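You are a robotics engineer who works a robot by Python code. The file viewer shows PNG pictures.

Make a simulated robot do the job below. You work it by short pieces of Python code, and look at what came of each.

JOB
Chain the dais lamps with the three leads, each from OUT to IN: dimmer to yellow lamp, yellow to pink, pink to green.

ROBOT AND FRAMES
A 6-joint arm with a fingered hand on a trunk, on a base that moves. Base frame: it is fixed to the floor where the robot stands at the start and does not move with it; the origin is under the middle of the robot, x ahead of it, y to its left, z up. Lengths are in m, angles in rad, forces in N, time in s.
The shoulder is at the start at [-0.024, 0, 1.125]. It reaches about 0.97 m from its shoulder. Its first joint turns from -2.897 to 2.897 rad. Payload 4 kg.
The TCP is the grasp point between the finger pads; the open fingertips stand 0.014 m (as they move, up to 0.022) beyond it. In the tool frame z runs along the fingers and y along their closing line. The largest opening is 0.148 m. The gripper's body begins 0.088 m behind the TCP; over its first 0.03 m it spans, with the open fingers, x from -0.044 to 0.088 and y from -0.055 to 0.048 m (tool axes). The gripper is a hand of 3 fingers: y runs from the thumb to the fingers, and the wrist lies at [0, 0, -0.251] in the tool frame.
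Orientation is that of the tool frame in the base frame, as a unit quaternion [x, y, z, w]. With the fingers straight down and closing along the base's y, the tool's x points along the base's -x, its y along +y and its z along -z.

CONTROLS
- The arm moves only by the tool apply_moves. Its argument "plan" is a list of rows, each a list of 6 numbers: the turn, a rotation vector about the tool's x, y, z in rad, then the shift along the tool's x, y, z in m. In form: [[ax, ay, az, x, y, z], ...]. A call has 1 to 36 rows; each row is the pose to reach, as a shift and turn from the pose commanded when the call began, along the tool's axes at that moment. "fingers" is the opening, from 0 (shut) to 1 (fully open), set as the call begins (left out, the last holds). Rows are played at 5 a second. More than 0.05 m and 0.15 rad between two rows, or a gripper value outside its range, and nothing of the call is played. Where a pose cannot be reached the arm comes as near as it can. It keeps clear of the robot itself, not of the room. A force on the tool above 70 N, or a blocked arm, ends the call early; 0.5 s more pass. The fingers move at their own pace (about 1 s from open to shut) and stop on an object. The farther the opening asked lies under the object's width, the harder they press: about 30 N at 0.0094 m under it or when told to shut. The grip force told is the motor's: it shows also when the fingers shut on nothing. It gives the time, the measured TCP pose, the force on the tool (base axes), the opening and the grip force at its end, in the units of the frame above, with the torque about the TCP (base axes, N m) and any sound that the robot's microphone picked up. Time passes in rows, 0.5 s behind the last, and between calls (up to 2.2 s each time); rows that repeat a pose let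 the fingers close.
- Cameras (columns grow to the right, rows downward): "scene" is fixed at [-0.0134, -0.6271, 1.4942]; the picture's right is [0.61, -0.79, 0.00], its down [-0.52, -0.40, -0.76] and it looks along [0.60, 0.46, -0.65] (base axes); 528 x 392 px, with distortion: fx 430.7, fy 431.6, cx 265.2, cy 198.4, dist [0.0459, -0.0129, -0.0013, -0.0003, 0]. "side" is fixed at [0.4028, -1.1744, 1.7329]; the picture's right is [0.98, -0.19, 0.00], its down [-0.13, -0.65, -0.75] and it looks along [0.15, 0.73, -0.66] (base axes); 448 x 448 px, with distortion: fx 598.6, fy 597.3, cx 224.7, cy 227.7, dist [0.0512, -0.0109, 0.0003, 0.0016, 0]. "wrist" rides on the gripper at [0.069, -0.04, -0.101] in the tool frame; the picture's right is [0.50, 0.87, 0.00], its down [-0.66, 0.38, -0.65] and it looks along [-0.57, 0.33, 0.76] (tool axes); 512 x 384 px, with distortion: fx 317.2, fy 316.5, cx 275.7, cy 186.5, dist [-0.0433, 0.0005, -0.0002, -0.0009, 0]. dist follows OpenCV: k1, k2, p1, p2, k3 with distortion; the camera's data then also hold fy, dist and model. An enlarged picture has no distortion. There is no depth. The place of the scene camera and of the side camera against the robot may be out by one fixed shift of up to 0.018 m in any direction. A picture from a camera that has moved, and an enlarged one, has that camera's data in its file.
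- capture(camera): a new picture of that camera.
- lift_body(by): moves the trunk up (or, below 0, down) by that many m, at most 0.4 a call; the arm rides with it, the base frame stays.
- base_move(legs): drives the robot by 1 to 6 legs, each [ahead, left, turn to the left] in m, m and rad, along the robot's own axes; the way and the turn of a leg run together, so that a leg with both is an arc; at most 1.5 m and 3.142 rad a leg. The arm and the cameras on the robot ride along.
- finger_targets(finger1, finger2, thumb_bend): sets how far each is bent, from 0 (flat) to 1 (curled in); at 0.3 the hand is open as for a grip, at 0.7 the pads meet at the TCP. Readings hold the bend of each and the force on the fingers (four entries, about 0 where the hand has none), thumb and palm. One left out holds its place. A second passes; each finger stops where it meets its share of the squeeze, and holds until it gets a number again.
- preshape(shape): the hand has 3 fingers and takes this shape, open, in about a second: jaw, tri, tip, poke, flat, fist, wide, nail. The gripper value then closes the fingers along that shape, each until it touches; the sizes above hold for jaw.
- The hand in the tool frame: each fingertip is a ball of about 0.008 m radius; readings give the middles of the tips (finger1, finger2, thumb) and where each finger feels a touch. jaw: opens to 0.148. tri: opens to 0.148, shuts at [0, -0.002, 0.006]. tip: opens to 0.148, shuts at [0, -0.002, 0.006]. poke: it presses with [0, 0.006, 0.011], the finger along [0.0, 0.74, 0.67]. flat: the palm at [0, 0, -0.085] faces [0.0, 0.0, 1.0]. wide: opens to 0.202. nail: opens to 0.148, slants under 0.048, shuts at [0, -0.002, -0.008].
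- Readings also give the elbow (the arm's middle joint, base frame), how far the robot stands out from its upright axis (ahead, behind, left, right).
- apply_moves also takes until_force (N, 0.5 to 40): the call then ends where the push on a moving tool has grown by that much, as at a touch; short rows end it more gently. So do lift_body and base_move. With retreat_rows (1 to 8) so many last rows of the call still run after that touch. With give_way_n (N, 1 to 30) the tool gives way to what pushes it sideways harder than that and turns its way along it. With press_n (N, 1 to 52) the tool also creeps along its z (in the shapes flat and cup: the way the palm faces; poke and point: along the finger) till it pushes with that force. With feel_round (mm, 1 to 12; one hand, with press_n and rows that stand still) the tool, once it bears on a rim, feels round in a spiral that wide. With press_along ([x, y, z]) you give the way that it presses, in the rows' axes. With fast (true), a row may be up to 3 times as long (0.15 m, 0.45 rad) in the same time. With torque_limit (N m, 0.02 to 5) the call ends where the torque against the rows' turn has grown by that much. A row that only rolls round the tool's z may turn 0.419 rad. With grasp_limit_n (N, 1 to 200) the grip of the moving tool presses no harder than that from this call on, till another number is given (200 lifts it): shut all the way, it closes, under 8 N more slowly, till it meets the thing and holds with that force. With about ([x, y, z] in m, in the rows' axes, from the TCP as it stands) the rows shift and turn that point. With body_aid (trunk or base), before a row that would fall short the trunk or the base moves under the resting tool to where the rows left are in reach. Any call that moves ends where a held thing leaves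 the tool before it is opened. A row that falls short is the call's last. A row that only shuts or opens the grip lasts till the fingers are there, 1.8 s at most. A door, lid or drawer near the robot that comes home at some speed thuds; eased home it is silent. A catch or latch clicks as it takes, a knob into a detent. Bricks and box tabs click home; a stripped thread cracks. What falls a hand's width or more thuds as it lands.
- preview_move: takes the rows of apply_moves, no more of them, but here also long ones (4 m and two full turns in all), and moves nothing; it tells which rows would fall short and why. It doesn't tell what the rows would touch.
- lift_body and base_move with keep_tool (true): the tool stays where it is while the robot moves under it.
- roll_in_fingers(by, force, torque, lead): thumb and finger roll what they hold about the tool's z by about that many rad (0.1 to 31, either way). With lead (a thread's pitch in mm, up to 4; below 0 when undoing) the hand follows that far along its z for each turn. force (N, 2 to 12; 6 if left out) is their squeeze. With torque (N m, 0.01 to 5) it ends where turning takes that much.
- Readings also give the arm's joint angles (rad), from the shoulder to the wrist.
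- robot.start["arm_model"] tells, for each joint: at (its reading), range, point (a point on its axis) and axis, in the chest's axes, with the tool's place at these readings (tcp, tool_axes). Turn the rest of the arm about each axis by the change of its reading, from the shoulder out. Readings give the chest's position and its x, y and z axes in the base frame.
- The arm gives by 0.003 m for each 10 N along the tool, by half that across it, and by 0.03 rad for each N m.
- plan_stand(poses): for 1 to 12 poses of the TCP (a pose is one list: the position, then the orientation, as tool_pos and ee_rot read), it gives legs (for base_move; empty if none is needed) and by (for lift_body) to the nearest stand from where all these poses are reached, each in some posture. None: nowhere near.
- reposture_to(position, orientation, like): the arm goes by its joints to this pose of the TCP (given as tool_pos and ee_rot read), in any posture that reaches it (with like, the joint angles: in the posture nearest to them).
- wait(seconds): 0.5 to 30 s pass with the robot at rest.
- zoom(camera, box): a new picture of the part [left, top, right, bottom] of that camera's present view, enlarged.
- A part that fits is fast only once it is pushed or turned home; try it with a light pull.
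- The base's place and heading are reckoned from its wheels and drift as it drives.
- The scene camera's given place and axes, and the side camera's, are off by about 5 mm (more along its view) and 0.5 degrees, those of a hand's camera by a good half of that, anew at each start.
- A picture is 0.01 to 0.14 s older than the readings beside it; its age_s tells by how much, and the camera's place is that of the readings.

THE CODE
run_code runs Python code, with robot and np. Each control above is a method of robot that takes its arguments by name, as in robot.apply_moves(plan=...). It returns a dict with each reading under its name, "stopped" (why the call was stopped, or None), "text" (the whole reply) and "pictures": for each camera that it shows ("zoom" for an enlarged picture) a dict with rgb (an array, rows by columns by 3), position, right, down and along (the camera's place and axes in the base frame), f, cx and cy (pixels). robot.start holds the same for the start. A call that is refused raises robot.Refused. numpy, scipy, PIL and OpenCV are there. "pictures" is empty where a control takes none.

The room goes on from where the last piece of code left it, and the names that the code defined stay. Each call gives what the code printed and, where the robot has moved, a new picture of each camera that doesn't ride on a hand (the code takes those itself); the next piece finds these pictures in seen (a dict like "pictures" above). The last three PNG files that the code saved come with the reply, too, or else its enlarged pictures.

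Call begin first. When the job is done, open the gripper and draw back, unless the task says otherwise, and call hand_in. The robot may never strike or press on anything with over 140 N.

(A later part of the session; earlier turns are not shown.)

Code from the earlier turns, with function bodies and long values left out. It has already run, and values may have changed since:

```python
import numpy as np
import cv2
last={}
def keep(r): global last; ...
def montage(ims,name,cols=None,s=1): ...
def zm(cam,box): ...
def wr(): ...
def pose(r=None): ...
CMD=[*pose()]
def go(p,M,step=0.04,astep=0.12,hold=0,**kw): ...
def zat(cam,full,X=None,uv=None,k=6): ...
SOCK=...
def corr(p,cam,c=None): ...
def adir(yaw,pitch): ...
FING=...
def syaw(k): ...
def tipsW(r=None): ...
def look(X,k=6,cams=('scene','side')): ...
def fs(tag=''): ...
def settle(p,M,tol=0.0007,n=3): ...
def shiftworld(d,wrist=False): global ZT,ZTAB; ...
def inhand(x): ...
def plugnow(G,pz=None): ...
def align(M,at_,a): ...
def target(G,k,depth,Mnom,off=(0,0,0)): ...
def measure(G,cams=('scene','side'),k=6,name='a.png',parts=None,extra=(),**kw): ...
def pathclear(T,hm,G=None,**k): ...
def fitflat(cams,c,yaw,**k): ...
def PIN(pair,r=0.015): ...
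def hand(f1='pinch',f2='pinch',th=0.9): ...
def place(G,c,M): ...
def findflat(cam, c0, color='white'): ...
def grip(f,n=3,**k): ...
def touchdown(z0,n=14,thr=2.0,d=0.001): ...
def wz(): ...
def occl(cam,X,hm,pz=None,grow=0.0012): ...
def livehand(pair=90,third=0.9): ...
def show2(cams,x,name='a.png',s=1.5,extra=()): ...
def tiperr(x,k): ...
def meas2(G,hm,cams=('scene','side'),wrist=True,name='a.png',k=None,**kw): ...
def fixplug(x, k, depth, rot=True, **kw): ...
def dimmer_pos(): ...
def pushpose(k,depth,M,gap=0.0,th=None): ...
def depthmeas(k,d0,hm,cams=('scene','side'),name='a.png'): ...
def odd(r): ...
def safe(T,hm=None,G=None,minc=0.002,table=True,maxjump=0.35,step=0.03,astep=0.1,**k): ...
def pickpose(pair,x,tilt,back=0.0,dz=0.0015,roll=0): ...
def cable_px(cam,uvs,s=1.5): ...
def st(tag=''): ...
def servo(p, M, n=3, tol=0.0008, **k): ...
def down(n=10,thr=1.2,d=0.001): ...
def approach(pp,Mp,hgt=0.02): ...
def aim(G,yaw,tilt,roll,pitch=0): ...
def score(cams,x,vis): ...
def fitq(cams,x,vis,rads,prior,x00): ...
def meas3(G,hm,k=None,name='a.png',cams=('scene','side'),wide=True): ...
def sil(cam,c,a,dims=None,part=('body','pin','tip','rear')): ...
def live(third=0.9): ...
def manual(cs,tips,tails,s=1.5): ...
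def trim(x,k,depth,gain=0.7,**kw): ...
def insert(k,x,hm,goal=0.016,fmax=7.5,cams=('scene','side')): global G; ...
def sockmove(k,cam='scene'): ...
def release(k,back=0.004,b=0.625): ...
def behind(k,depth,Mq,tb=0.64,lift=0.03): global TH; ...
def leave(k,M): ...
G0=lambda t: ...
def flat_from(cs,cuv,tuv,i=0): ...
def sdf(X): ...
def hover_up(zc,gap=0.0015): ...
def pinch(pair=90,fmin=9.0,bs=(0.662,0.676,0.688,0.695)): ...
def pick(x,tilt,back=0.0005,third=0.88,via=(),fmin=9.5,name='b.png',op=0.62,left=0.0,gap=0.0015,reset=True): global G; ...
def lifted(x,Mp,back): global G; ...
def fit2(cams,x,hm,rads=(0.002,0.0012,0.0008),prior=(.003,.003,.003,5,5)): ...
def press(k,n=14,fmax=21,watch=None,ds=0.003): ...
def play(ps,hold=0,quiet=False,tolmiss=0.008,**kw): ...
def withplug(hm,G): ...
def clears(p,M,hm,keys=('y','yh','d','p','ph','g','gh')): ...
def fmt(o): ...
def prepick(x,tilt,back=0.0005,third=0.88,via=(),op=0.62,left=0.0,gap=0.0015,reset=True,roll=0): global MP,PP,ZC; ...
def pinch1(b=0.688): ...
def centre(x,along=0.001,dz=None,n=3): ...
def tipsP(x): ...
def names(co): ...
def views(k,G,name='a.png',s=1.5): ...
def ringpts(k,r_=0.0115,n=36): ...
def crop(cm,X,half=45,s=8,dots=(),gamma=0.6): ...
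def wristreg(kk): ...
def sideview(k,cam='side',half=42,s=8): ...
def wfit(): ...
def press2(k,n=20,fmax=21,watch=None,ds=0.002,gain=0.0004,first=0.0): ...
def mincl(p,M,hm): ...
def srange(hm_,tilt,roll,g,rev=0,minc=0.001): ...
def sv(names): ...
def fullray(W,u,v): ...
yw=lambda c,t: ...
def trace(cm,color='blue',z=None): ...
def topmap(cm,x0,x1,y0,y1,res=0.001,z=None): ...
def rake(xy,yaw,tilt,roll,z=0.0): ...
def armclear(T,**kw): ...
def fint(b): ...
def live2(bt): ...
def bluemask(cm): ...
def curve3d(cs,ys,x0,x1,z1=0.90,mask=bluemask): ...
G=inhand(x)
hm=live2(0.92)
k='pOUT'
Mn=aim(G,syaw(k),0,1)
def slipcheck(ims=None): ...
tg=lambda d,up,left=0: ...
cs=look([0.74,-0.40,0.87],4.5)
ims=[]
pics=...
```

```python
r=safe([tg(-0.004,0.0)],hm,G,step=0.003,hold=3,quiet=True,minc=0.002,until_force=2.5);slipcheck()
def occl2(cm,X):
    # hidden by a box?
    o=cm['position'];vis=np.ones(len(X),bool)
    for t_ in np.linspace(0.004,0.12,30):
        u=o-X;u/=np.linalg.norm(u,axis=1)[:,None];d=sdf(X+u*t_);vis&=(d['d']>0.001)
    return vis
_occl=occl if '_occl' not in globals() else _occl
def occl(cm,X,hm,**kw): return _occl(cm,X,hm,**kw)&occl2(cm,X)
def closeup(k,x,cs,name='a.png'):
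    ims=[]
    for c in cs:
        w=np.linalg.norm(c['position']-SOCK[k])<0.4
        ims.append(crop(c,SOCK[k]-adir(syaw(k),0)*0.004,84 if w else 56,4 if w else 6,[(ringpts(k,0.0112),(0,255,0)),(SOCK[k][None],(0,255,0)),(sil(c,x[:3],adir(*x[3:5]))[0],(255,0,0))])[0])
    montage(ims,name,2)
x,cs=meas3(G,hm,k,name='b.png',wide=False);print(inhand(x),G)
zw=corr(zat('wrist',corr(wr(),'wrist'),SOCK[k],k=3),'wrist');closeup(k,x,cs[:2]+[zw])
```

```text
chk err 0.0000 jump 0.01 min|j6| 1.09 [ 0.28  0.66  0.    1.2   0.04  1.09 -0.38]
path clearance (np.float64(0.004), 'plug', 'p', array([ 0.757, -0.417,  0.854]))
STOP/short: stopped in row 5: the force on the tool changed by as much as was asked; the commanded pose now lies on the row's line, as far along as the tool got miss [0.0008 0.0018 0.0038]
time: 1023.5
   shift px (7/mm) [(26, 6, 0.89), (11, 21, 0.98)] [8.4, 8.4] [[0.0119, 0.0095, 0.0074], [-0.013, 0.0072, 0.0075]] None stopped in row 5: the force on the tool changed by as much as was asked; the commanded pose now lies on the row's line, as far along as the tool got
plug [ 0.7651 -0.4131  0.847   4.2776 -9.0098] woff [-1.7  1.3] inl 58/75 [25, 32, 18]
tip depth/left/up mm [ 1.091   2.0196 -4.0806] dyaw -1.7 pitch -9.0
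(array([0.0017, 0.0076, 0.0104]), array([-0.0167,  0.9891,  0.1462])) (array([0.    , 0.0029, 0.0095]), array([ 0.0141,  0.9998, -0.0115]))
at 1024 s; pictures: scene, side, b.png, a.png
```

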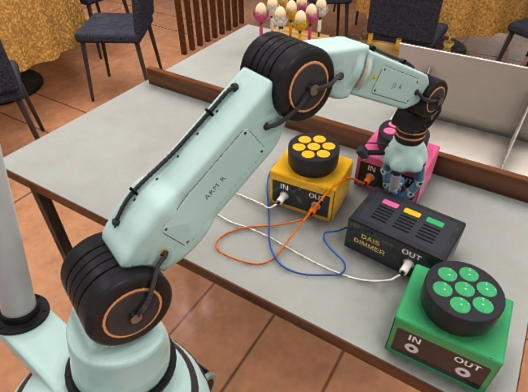

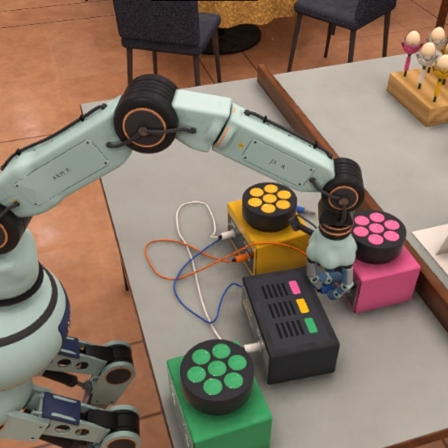

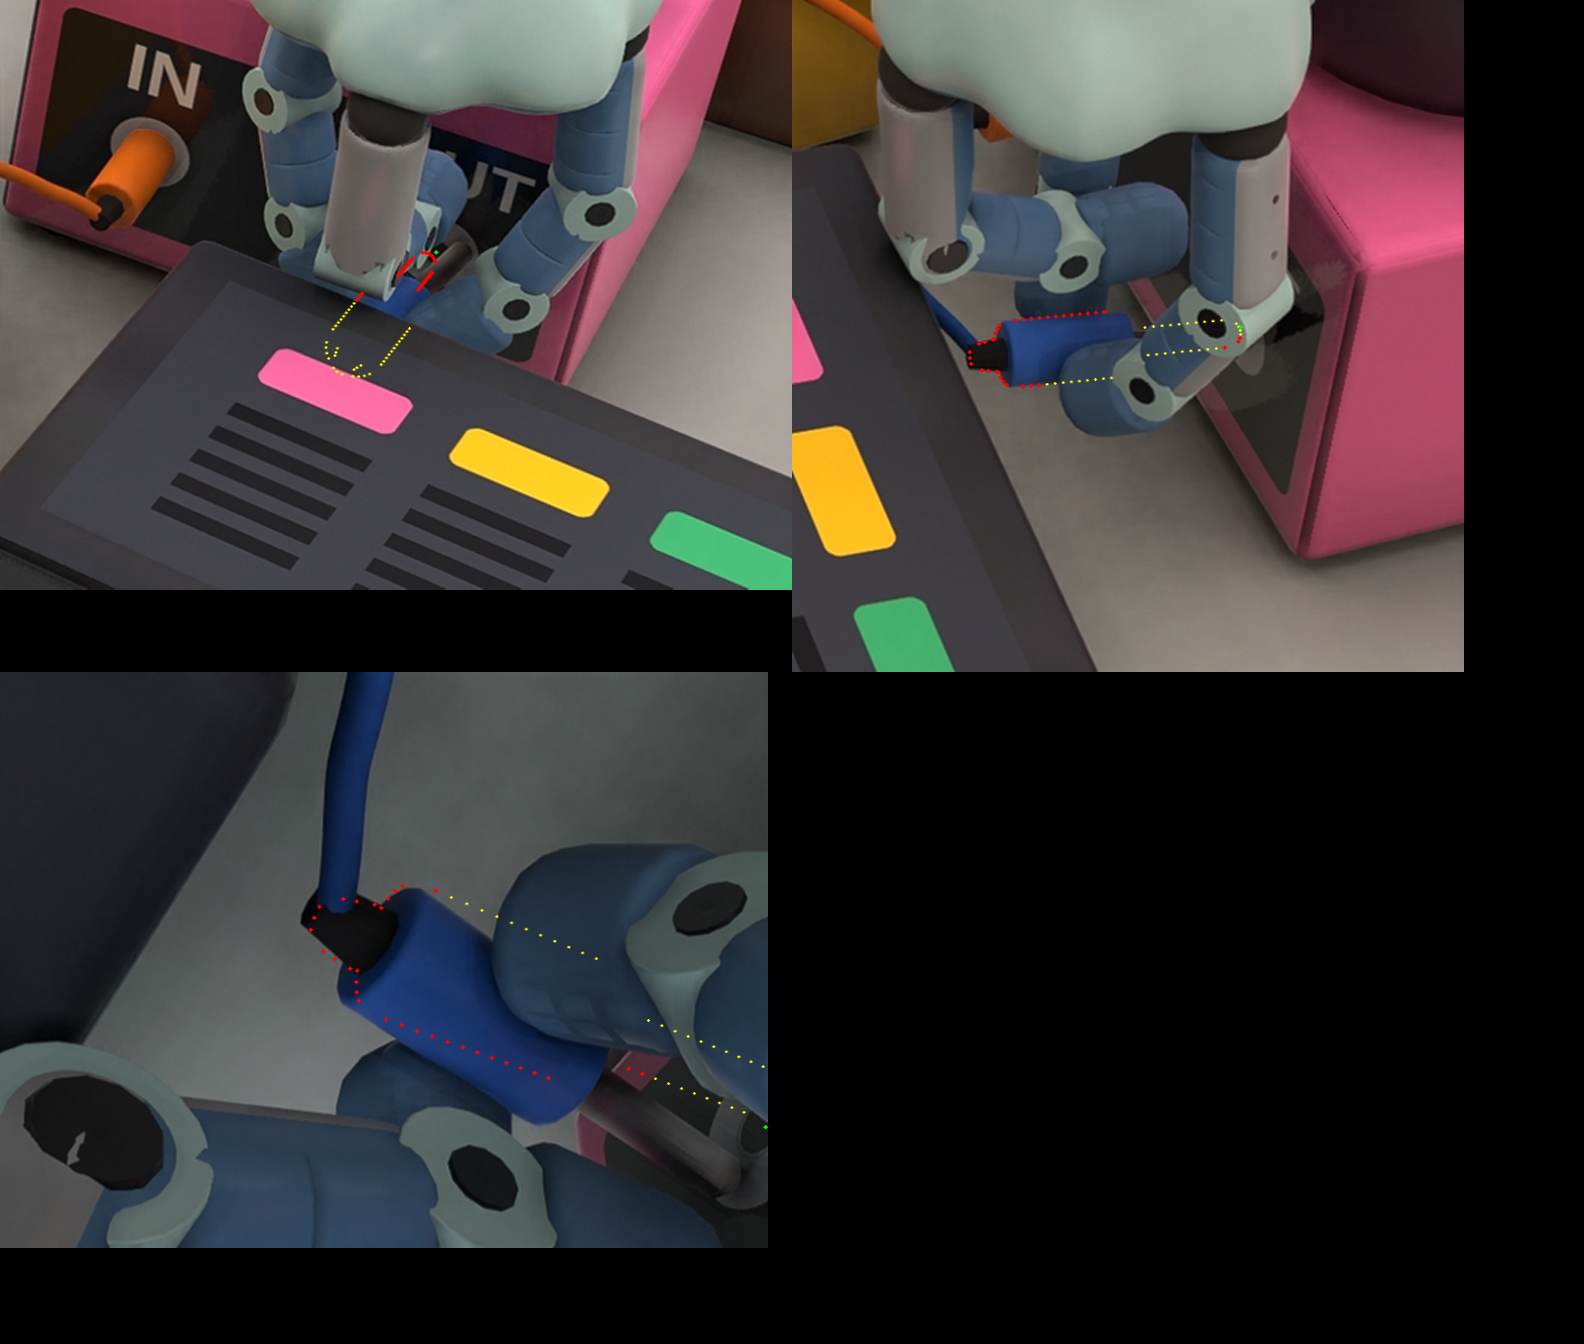

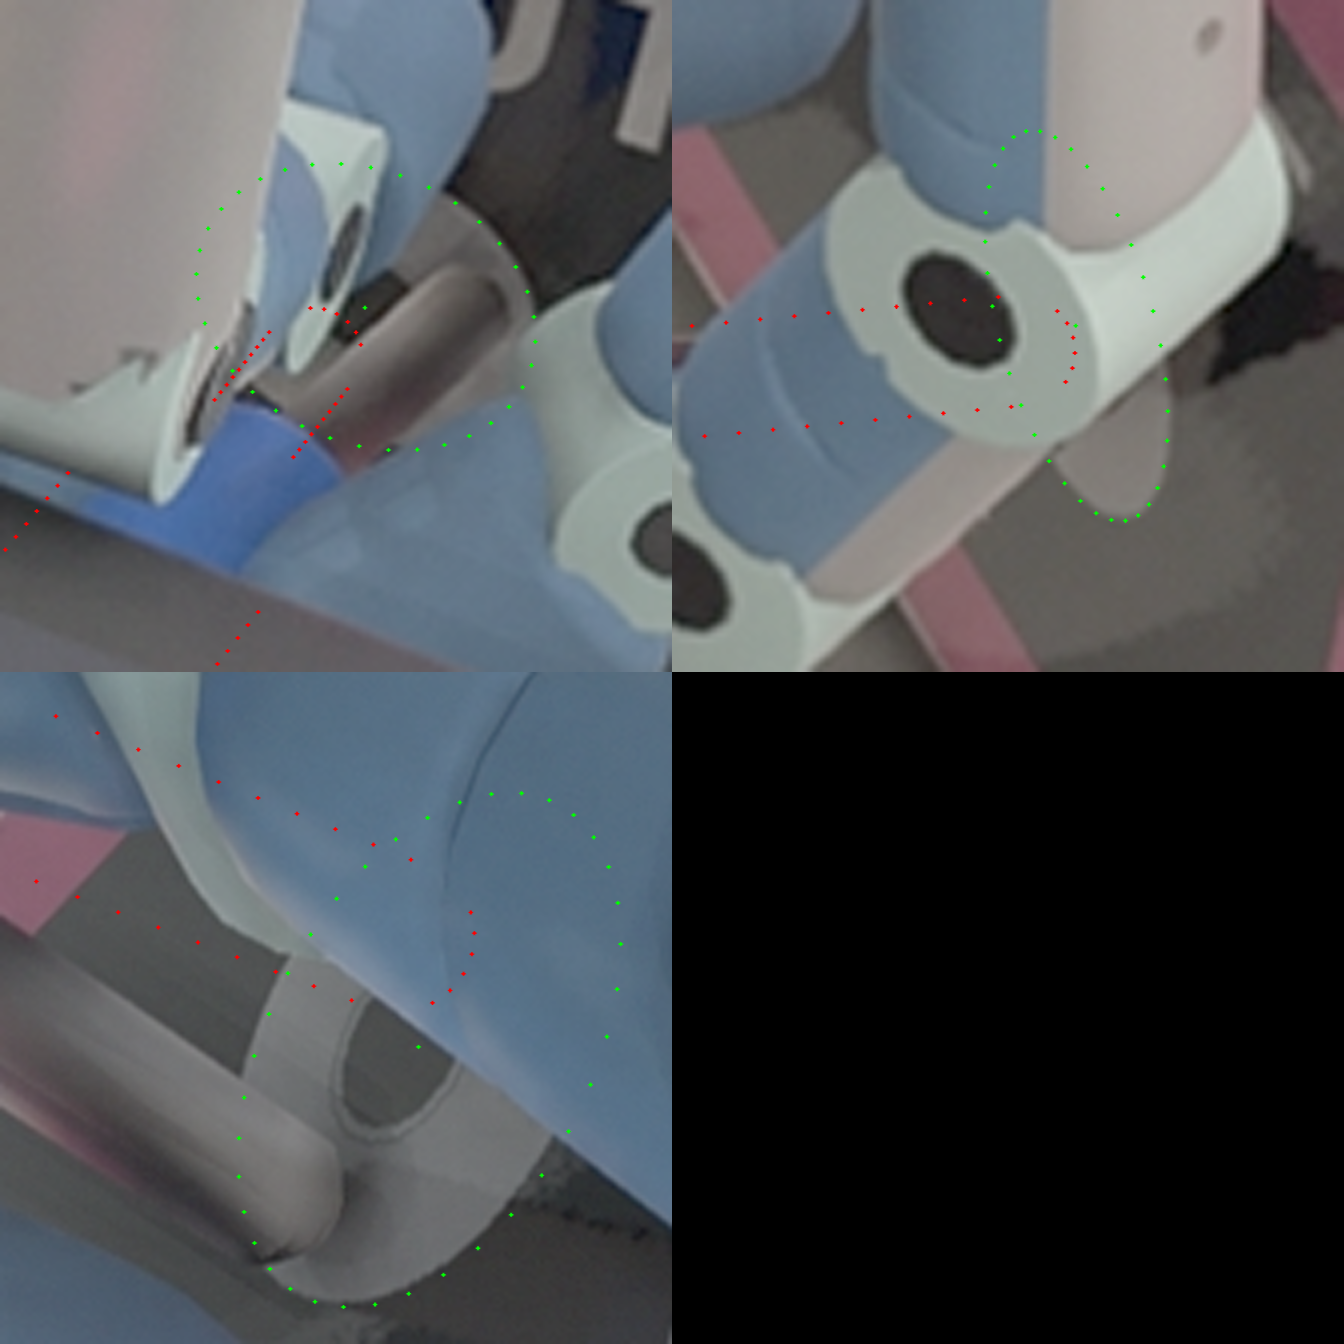

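```python
import inspect
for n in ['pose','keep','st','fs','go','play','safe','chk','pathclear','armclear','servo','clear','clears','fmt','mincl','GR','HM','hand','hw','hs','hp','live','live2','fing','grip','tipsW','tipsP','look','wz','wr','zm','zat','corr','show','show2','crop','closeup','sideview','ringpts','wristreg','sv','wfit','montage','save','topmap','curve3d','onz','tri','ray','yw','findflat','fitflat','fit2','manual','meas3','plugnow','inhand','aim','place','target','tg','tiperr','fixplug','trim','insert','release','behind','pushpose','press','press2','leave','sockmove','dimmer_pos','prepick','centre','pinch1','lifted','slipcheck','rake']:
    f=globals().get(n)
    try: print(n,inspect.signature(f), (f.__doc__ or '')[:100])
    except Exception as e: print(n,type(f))
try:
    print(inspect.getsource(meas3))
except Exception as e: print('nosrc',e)
print(k,G,Mn, x)
print(pose())
```

```text
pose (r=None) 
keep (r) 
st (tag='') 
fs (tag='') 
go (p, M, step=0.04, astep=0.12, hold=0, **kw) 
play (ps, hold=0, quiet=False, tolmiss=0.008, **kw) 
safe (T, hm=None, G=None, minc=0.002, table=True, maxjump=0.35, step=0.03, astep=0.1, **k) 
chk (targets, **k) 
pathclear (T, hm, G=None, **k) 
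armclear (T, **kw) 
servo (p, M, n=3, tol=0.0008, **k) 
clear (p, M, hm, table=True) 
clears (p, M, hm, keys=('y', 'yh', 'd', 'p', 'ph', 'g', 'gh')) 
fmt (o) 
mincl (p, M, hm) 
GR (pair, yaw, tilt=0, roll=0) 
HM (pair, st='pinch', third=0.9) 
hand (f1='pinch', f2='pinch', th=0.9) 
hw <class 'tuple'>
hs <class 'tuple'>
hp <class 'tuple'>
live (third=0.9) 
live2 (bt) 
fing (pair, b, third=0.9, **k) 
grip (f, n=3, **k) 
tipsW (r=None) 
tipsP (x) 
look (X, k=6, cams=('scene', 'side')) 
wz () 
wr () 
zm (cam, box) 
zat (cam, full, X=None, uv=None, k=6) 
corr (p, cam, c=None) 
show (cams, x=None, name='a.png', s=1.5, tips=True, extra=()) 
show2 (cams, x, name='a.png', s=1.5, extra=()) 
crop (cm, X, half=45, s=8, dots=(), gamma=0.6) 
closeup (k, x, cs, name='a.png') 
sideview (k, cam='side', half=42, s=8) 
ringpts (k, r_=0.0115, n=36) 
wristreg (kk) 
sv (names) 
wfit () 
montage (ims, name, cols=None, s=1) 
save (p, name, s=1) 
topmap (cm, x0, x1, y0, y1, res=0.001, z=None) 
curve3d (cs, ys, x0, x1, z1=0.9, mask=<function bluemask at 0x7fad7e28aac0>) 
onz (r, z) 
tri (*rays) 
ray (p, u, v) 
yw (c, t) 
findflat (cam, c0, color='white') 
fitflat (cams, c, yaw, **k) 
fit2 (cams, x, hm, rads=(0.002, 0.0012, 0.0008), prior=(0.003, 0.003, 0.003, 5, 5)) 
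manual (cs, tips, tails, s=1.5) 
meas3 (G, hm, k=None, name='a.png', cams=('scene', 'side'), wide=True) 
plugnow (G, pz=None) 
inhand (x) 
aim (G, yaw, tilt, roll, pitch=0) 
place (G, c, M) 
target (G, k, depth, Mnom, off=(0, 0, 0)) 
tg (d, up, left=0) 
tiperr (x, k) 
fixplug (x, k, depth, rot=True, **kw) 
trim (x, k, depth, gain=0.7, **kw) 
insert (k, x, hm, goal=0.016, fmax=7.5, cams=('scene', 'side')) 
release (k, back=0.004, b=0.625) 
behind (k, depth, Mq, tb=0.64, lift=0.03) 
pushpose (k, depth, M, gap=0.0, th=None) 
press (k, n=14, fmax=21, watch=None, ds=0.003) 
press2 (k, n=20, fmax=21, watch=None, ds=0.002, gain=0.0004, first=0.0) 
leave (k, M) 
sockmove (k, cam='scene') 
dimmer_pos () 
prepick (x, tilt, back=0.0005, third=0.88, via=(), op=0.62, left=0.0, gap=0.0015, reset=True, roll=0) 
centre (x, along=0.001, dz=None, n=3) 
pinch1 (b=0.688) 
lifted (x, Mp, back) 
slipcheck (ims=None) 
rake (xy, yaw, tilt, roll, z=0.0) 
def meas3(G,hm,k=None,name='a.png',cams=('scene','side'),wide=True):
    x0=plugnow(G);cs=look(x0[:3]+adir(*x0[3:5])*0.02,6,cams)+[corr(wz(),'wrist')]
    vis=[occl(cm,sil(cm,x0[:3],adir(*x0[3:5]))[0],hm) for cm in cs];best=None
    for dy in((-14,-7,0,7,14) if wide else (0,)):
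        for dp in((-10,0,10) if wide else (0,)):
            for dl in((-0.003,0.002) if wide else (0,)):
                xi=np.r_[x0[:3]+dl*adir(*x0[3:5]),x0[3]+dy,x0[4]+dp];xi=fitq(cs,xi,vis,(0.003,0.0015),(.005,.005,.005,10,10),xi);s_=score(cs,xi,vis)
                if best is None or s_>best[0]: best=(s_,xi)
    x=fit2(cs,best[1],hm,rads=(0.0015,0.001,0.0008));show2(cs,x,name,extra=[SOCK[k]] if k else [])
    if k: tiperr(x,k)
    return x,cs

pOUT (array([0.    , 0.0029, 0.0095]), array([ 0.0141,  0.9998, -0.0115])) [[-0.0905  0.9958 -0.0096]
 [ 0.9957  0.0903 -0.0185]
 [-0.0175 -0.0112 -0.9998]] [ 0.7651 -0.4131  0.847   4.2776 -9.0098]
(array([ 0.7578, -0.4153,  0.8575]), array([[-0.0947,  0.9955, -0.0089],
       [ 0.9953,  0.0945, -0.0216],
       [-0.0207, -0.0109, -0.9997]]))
at 1024 s; pictures: none, as the robot has not moved
```

```python
cs=look(SOCK[k]-adir(syaw(k),0)*0.02,6)+[corr(wz(),'wrist')]
montage([cv2.resize(c['rgb'],None,fx=1.5,fy=1.5,interpolation=cv2.INTER_CUBIC) for c in cs]+[cv2.resize(wr()['rgb'],None,fx=1.5,fy=1.5)],'a.png',2)
print([c['rgb'].shape for c in cs])
```

```text
[(393, 528, 3), (448, 448, 3), (384, 512, 3)]
at 1024 s; pictures: a.png
```

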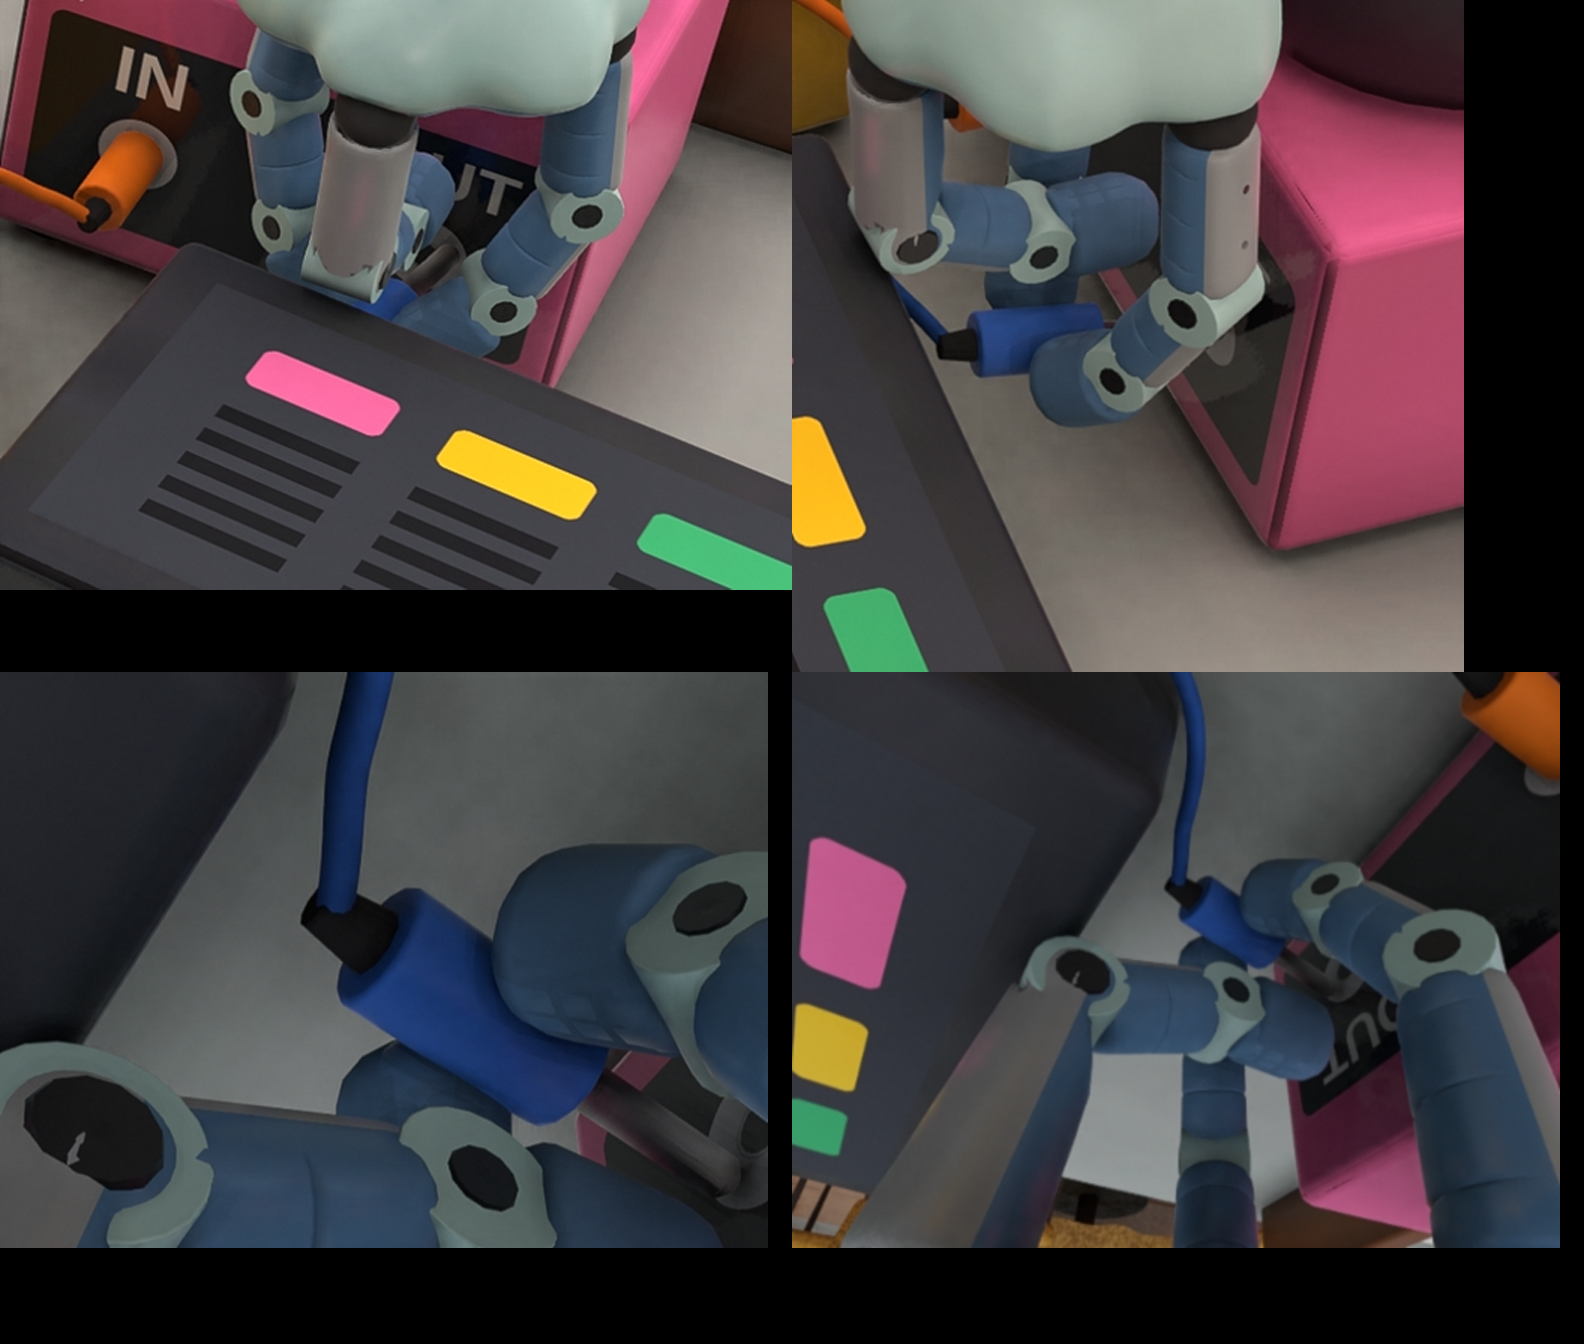

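```python
hm=live2(0.92)
xm=manual(cs,{0:(452,250),2:(728,503)},{1:(146,347),2:(318,253)})
print(xm)
x=fit2(cs,xm,hm,rads=(0.002,0.0012,0.0008));tiperr(x,k);print(inhand(x));tipsP(x)
show2(cs,x,'a.png',extra=[SOCK[k]])
print(fmt(clears(*pose(),hm)))
keep(robot.wait(seconds=0.5));st();print(last['mean force'])
```

```text
manual [ 0.8072 -0.4188  0.8484] [0.0007 0.0007] [ 0.7427 -0.4148  0.8511] [0.0007 0.0007] 0.06469573478530244
[ 0.7643 -0.4161  0.8502 -3.5061 -2.365 ]
plug [ 0.7644 -0.4153  0.8491 -4.6905 -0.9271] woff [-0.5 -0.1] inl 109/117 [25, 38, 54]
tip depth/left/up mm [-0.0297 -6.9426  4.2384] dyaw -10.7 pitch -0.9
(array([-0.0004,  0.0067,  0.0083]), array([-0.1754,  0.9845,  0.0091]))
tips in plug frame [[  0.6  12.7   0.7]
 [  2.7 -12.3   1.1]]
p:f1p 14.3 ph:palm 12.4 d:thp 7.9
 1024.1 [[0.0136, 0.003, 0.0069], [-0.0123, 0.0039, 0.0073], [0.0004, 0.0237, -0.021]] [5.7, 5.5, 0.0, 0.0, 0.1, 0.0] [[0.0086, 0.0028, 0.0076], [-0.0061, 0.0033, 0.0075], None] None
[0.19, -0.12, 0.92]
at 1024 s; pictures: scene, side, a.png
```

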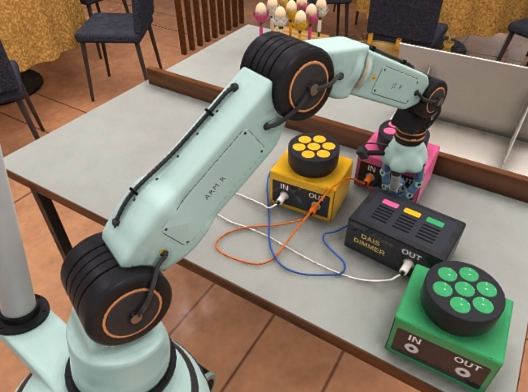

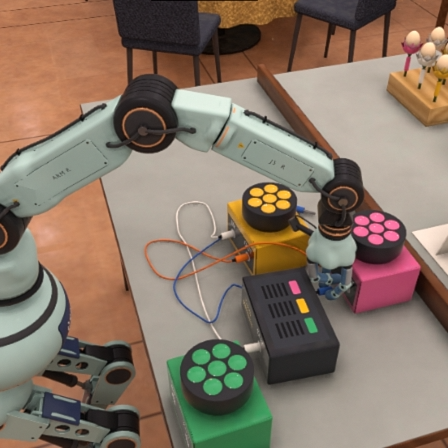

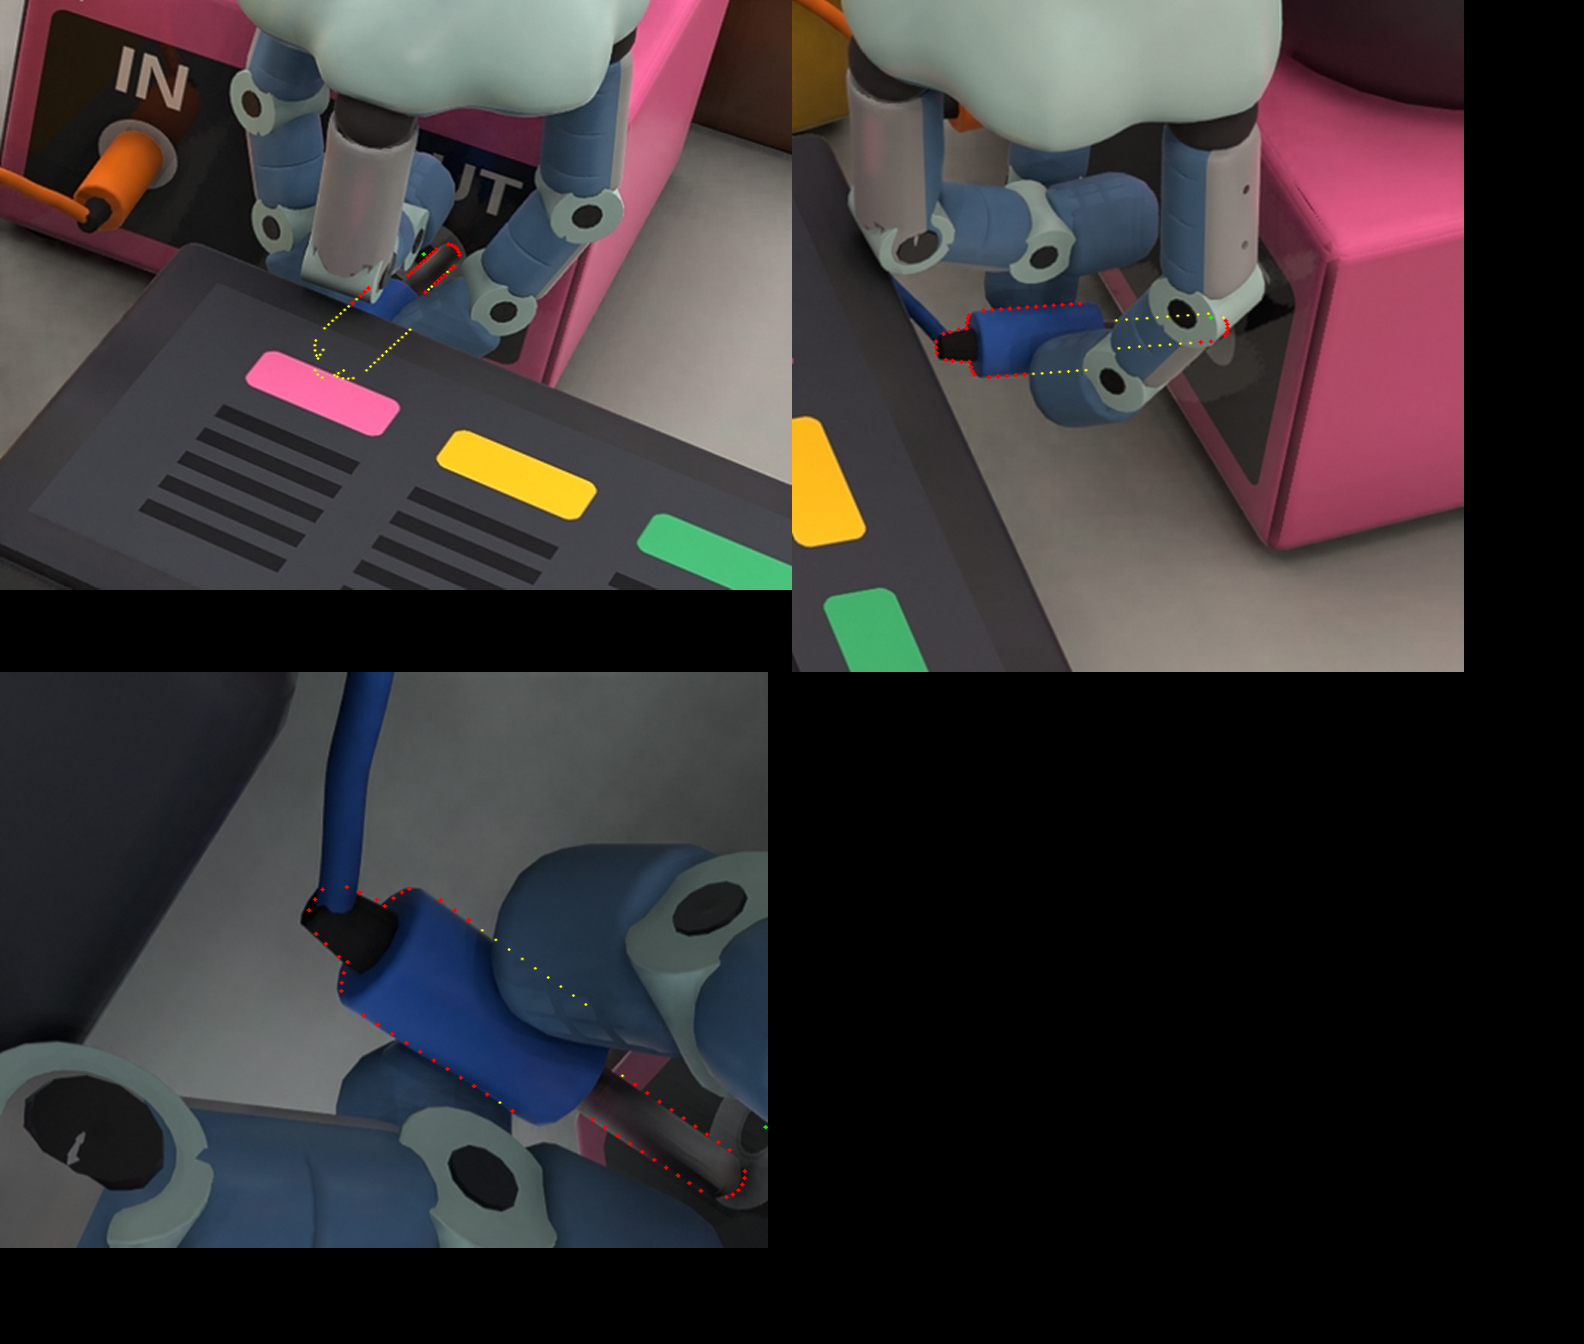

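```python
G=inhand(x)
print(last['text'])
hm=live2(0.92)
x,cs=meas3(G,hm,k);print(inhand(x));tipsP(x)
```

```text
time: 1024.1
tool_pos: [0.7575, -0.4164, 0.8554]
ee_rot: [0.674, 0.739, -0.01, 0.005]
force: [0.7, 0.3, -0.1]
mean force: [0.19, -0.12, 0.92]
ft_torque: [-0.01, -0.02, -0.01]
width: 0.0228
finger_force: 5.8
shape: fingers
bend: [0.67, 0.67, 0.97]
finger forces: [5.7, 5.5, 0.0, 0.0, 0.1, 0.0]
fingertips: [[0.0136, 0.003, 0.0069], [-0.0123, 0.0039, 0.0073], [0.0004, 0.0237, -0.021]]
touch: [[0.0086, 0.0028, 0.0076], [-0.0061, 0.0033, 0.0075], -]
joint angles: [0.276, 0.654, 0.0, 1.206, 0.033, 1.096, -0.375]
elbow: [0.4477, -0.3181, 1.2316]
trunk travel left (down, up): [-0.16, 0.157]
robot x, y, heading: [0.184, -0.2504, 0.01]
stands out: [0.621, 0.315, 0.354, 0.26]
chest position: [0.1214, -0.2505, 1.0168]
chest axes: [[0.9813, 0.0054, -0.1925], [-0.0055, 1.0, 0.0], [0.1925, 0.0011, 0.9813]]
plug [  0.7657  -0.4152   0.8525  11.1178 -15.8112] woff [-0.1  0.9] inl 36/44 [10, 20, 14]
tip depth/left/up mm [ 0.2553  4.9109 -3.6934] dyaw 5.1 pitch -15.8
(array([0.0005, 0.0083, 0.0029]), array([0.1037, 0.9593, 0.2627]))
tips in plug frame [[ -2.7  13.5  -5.2]
 [ -4.4 -12.3  -5.5]]
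at 1025 s; pictures: a.png
```

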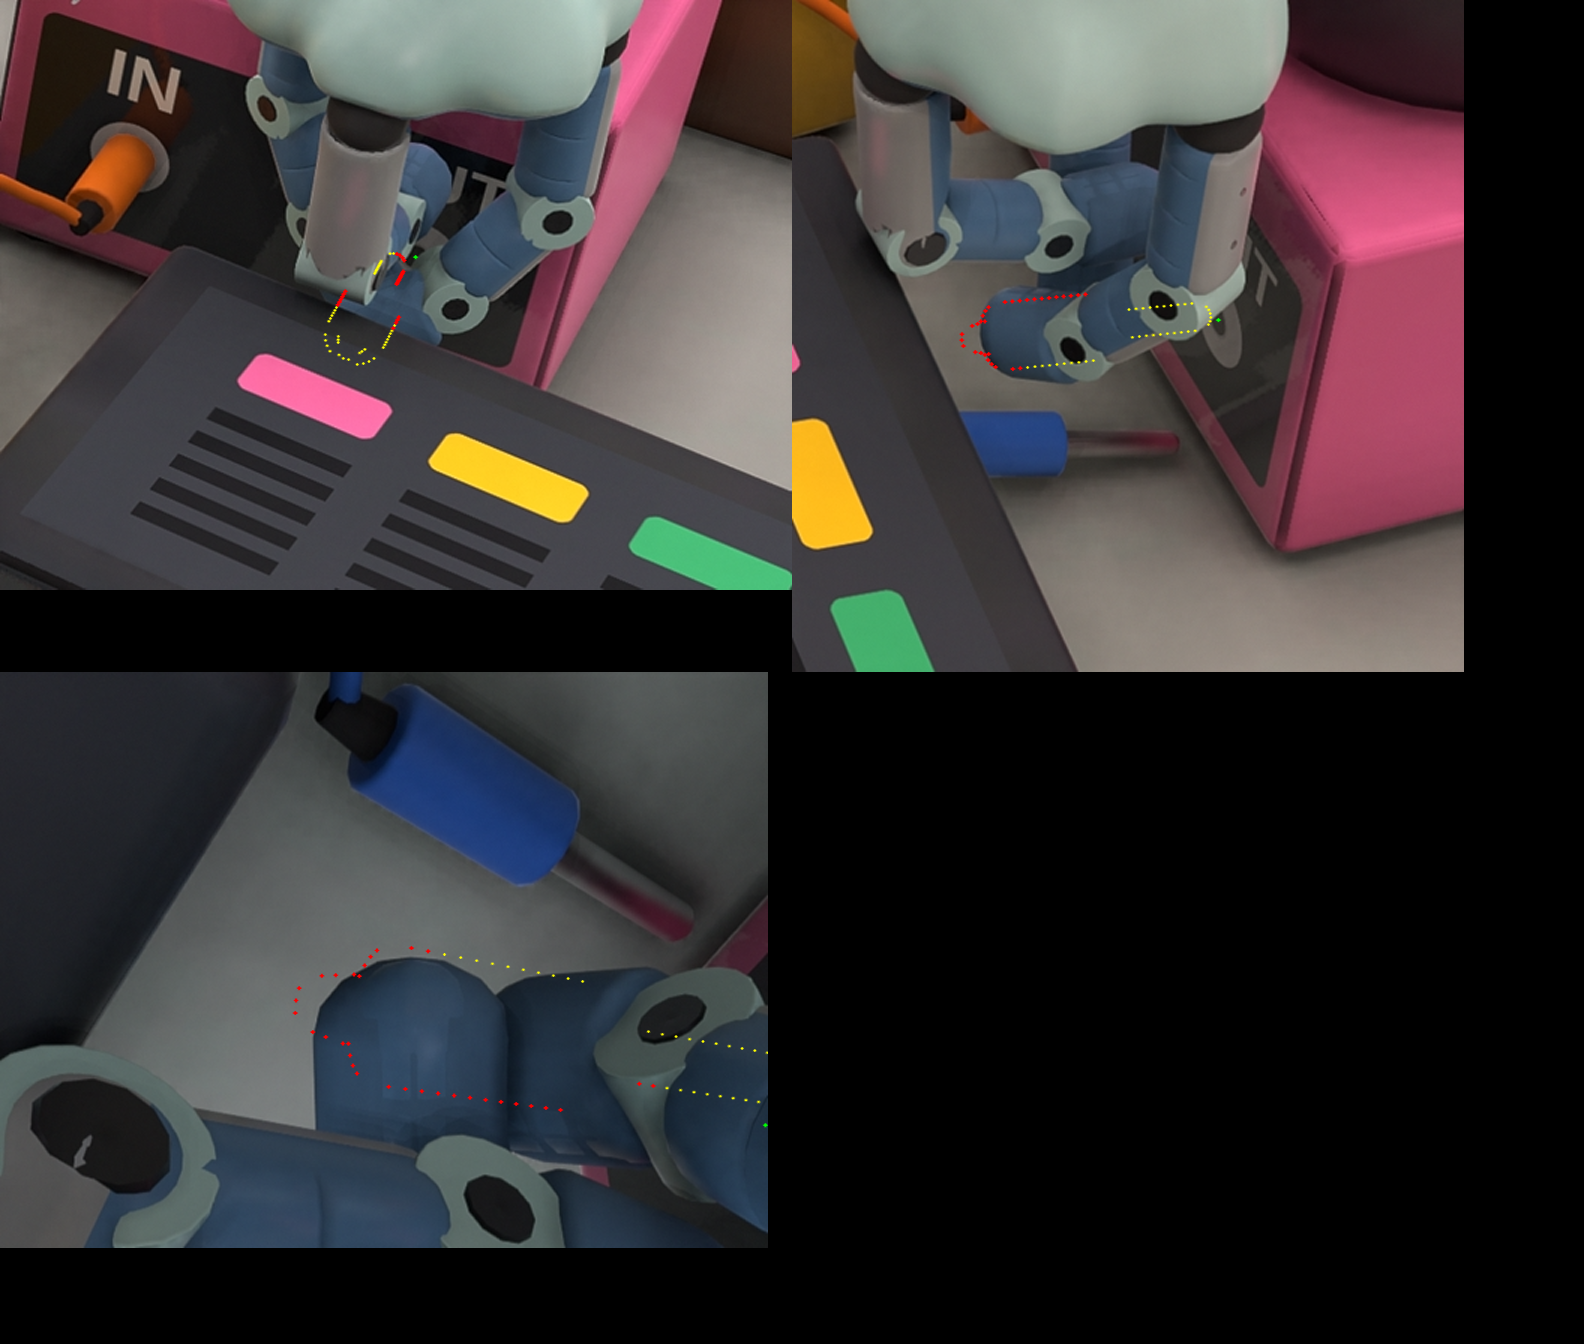

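```python
keep(robot.wait(seconds=0.5));print(last['text'])
cs=look([0.765,-0.412,0.81],6,('side',))+[corr(zm('wrist',[170,60,370,210]),'wrist')]
c0=findflat(cs[1],[0.762,-0.41,0.809],'blue');print(c0)
x=fitflat(cs,c0,-5);print(x)
show2(cs,x,'a.png')
print(FING)
```

```text
time: 1025.7
tool_pos: [0.7565, -0.4152, 0.8583]
ee_rot: [0.673, 0.74, -0.01, 0.004]
force: [1.1, -0.3, 0.3]
mean force: [0.06, -0.06, 1.01]
ft_torque: [0.02, -0.01, -0.03]
width: 0.0291
finger_force: 1.0
shape: fingers
bend: [0.69, 0.7, 0.94]
finger forces: [0.0, 0.0, 0.1, 0.1, 1.4, 0.1]
fingertips: [[0.008, 0.0047, 0.0063], [-0.0082, 0.0043, 0.005], [0.0002, 0.0225, -0.0329]]
touch: [-, -, [0.0002, -0.0338, -0.031]]
joint angles: [0.276, 0.654, 0.0, 1.204, 0.033, 1.098, -0.375]
elbow: [0.4477, -0.3181, 1.2316]
trunk travel left (down, up): [-0.16, 0.157]
robot x, y, heading: [0.184, -0.2504, 0.01]
stands out: [0.621, 0.315, 0.354, 0.26]
chest position: [0.1214, -0.2505, 1.0168]
chest axes: [[0.9813, 0.0054, -0.1925], [-0.0055, 1.0, 0.0], [0.1925, 0.0011, 0.9813]]
[ 0.7606 -0.4108  0.8092]
plug c [ 0.7605 -0.4113  0.8087] yaw 0.4 pitch -0.0 inl 44/73 []
[ 0.7605 -0.4113  0.8087  0.4451 -0.0001]
{'pinch': [(0.035, -0.095), (0.047, -0.047), (0.032, -0.019), (0.015, 0.007)], 'open': [(0.035, -0.095), (0.052, -0.048), (0.039, -0.019), (0.0245, 0.006)], 1.0: [(0.035, -0.095), (0.0256, -0.0473), (-0.006, -0.042), (-0.029, -0.039)], 0.9: [(0.035, -0.095), (0.03, -0.046), (0.001, -0.033), (-0.022, -0.0236)], 0.8: [(0.035, -0.095), (0.034, -0.045), (0.01, -0.026), (-0.013, -0.013)], 'shut': [(0.035, -0.095), (0.042, -0.046), (0.025, -0.018), (0.007, 0.006)], 'nail': [(0.035, -0.095), (0.053, -0.05), (0.04, -0.022), (0.016, -0.008)], 'nailopen': [(0.035, -0.095), (0.06, -0.052), (0.049, -0.023), (0.026, -0.008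)], 'push': [(0.035, -0.095), (0.049, -0.047), (0.034, -0.019), (0.0185, 0.006)], 'tmp': [(np.float64(0.035), np.float64(-0.095)), (np.float64(0.02912), np.float64(-0.04626)), (np.float64(-0.0004000000000000017), np.float64(-0.034800000000000005)), (np.float64(-0.0234), np.float64(-0.026680000000000002))]}
at 1026 s; pictures: scene, side, a.png
```

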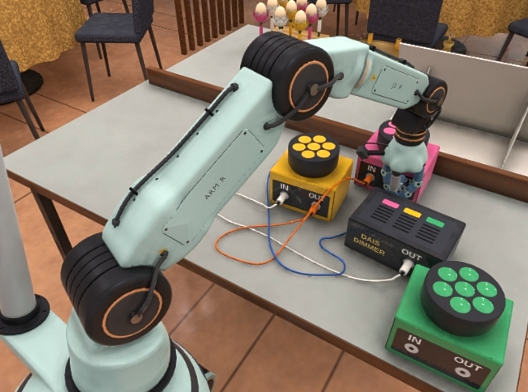

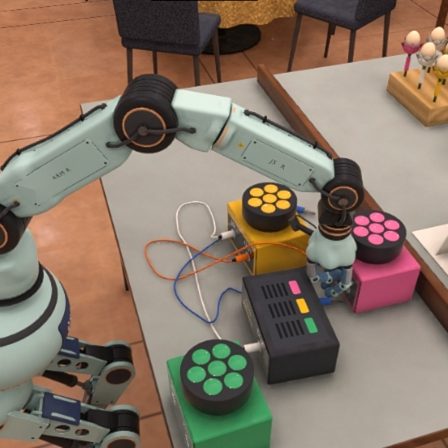

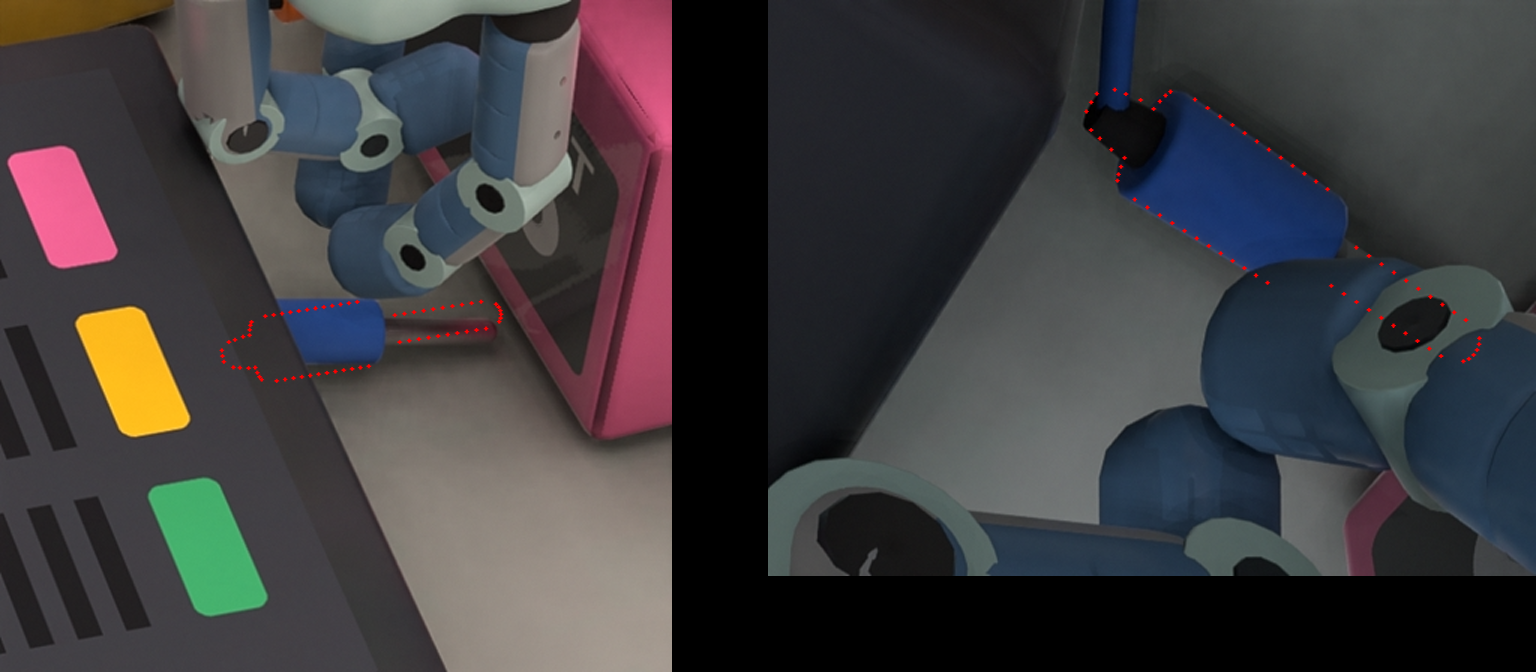

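```python
p,M=pose();TCH=p+M@np.array([0.0002,-0.0338,-0.031]);print('touch world',TCH,{kk:v.round(4) for kk,v in sdf(TCH[None]).items() if kk in('d','p','ph')})
CMD[:]=pose()
go(CMD[0]+[0.001,0,0.008],CMD[1],step=0.003,hold=1,quiet=True);st()
go(CMD[0]+[0.0,0,0.055],CMD[1],step=0.008,hold=1,quiet=True);st()
dimmer_pos();sockmove('pOUT');sockmove('pIN')
cs=look([0.765,-0.412,0.81],6,('side',))+[corr(zat('wrist',corr(wr(),'wrist'),np.array([0.77,-0.412,0.81]),k=3),'wrist')]
x=fitflat(cs,[0.7605,-0.4113],-5);print(x)
show2(cs,x,'a.png')
```

```text
touch world [ 0.7231 -0.4176  0.8896] {'p': array([0.0846]), 'ph': array([0.0978]), 'd': array([0.0034])}
 1027.0 [[0.008, 0.0047, 0.0063], [-0.0082, 0.0043, 0.005], [0.0003, 0.0247, -0.0297]] [0.0, 0.1, 0.0, 0.0, 0.0, 0.0] None None
 1028.9 [[0.008, 0.0047, 0.0063], [-0.0082, 0.0043, 0.005], [0.0003, 0.0247, -0.0297]] [0.0, 0.0, 0.0, 0.0, 0.0, 0.0] None None
dimmer tabs moved mm [array([-0.04, -0.01]), array([-0.05,  0.02])]
pOUT moved mm [-0.  0.  0.]
pIN hidden
plug c [ 0.7609 -0.4106  0.8087] yaw -0.2 pitch 0.0 inl 70/96 []
[ 0.7609 -0.4106  0.8087 -0.2248  0.0001]
at 1029 s; pictures: scene, side, a.png
```

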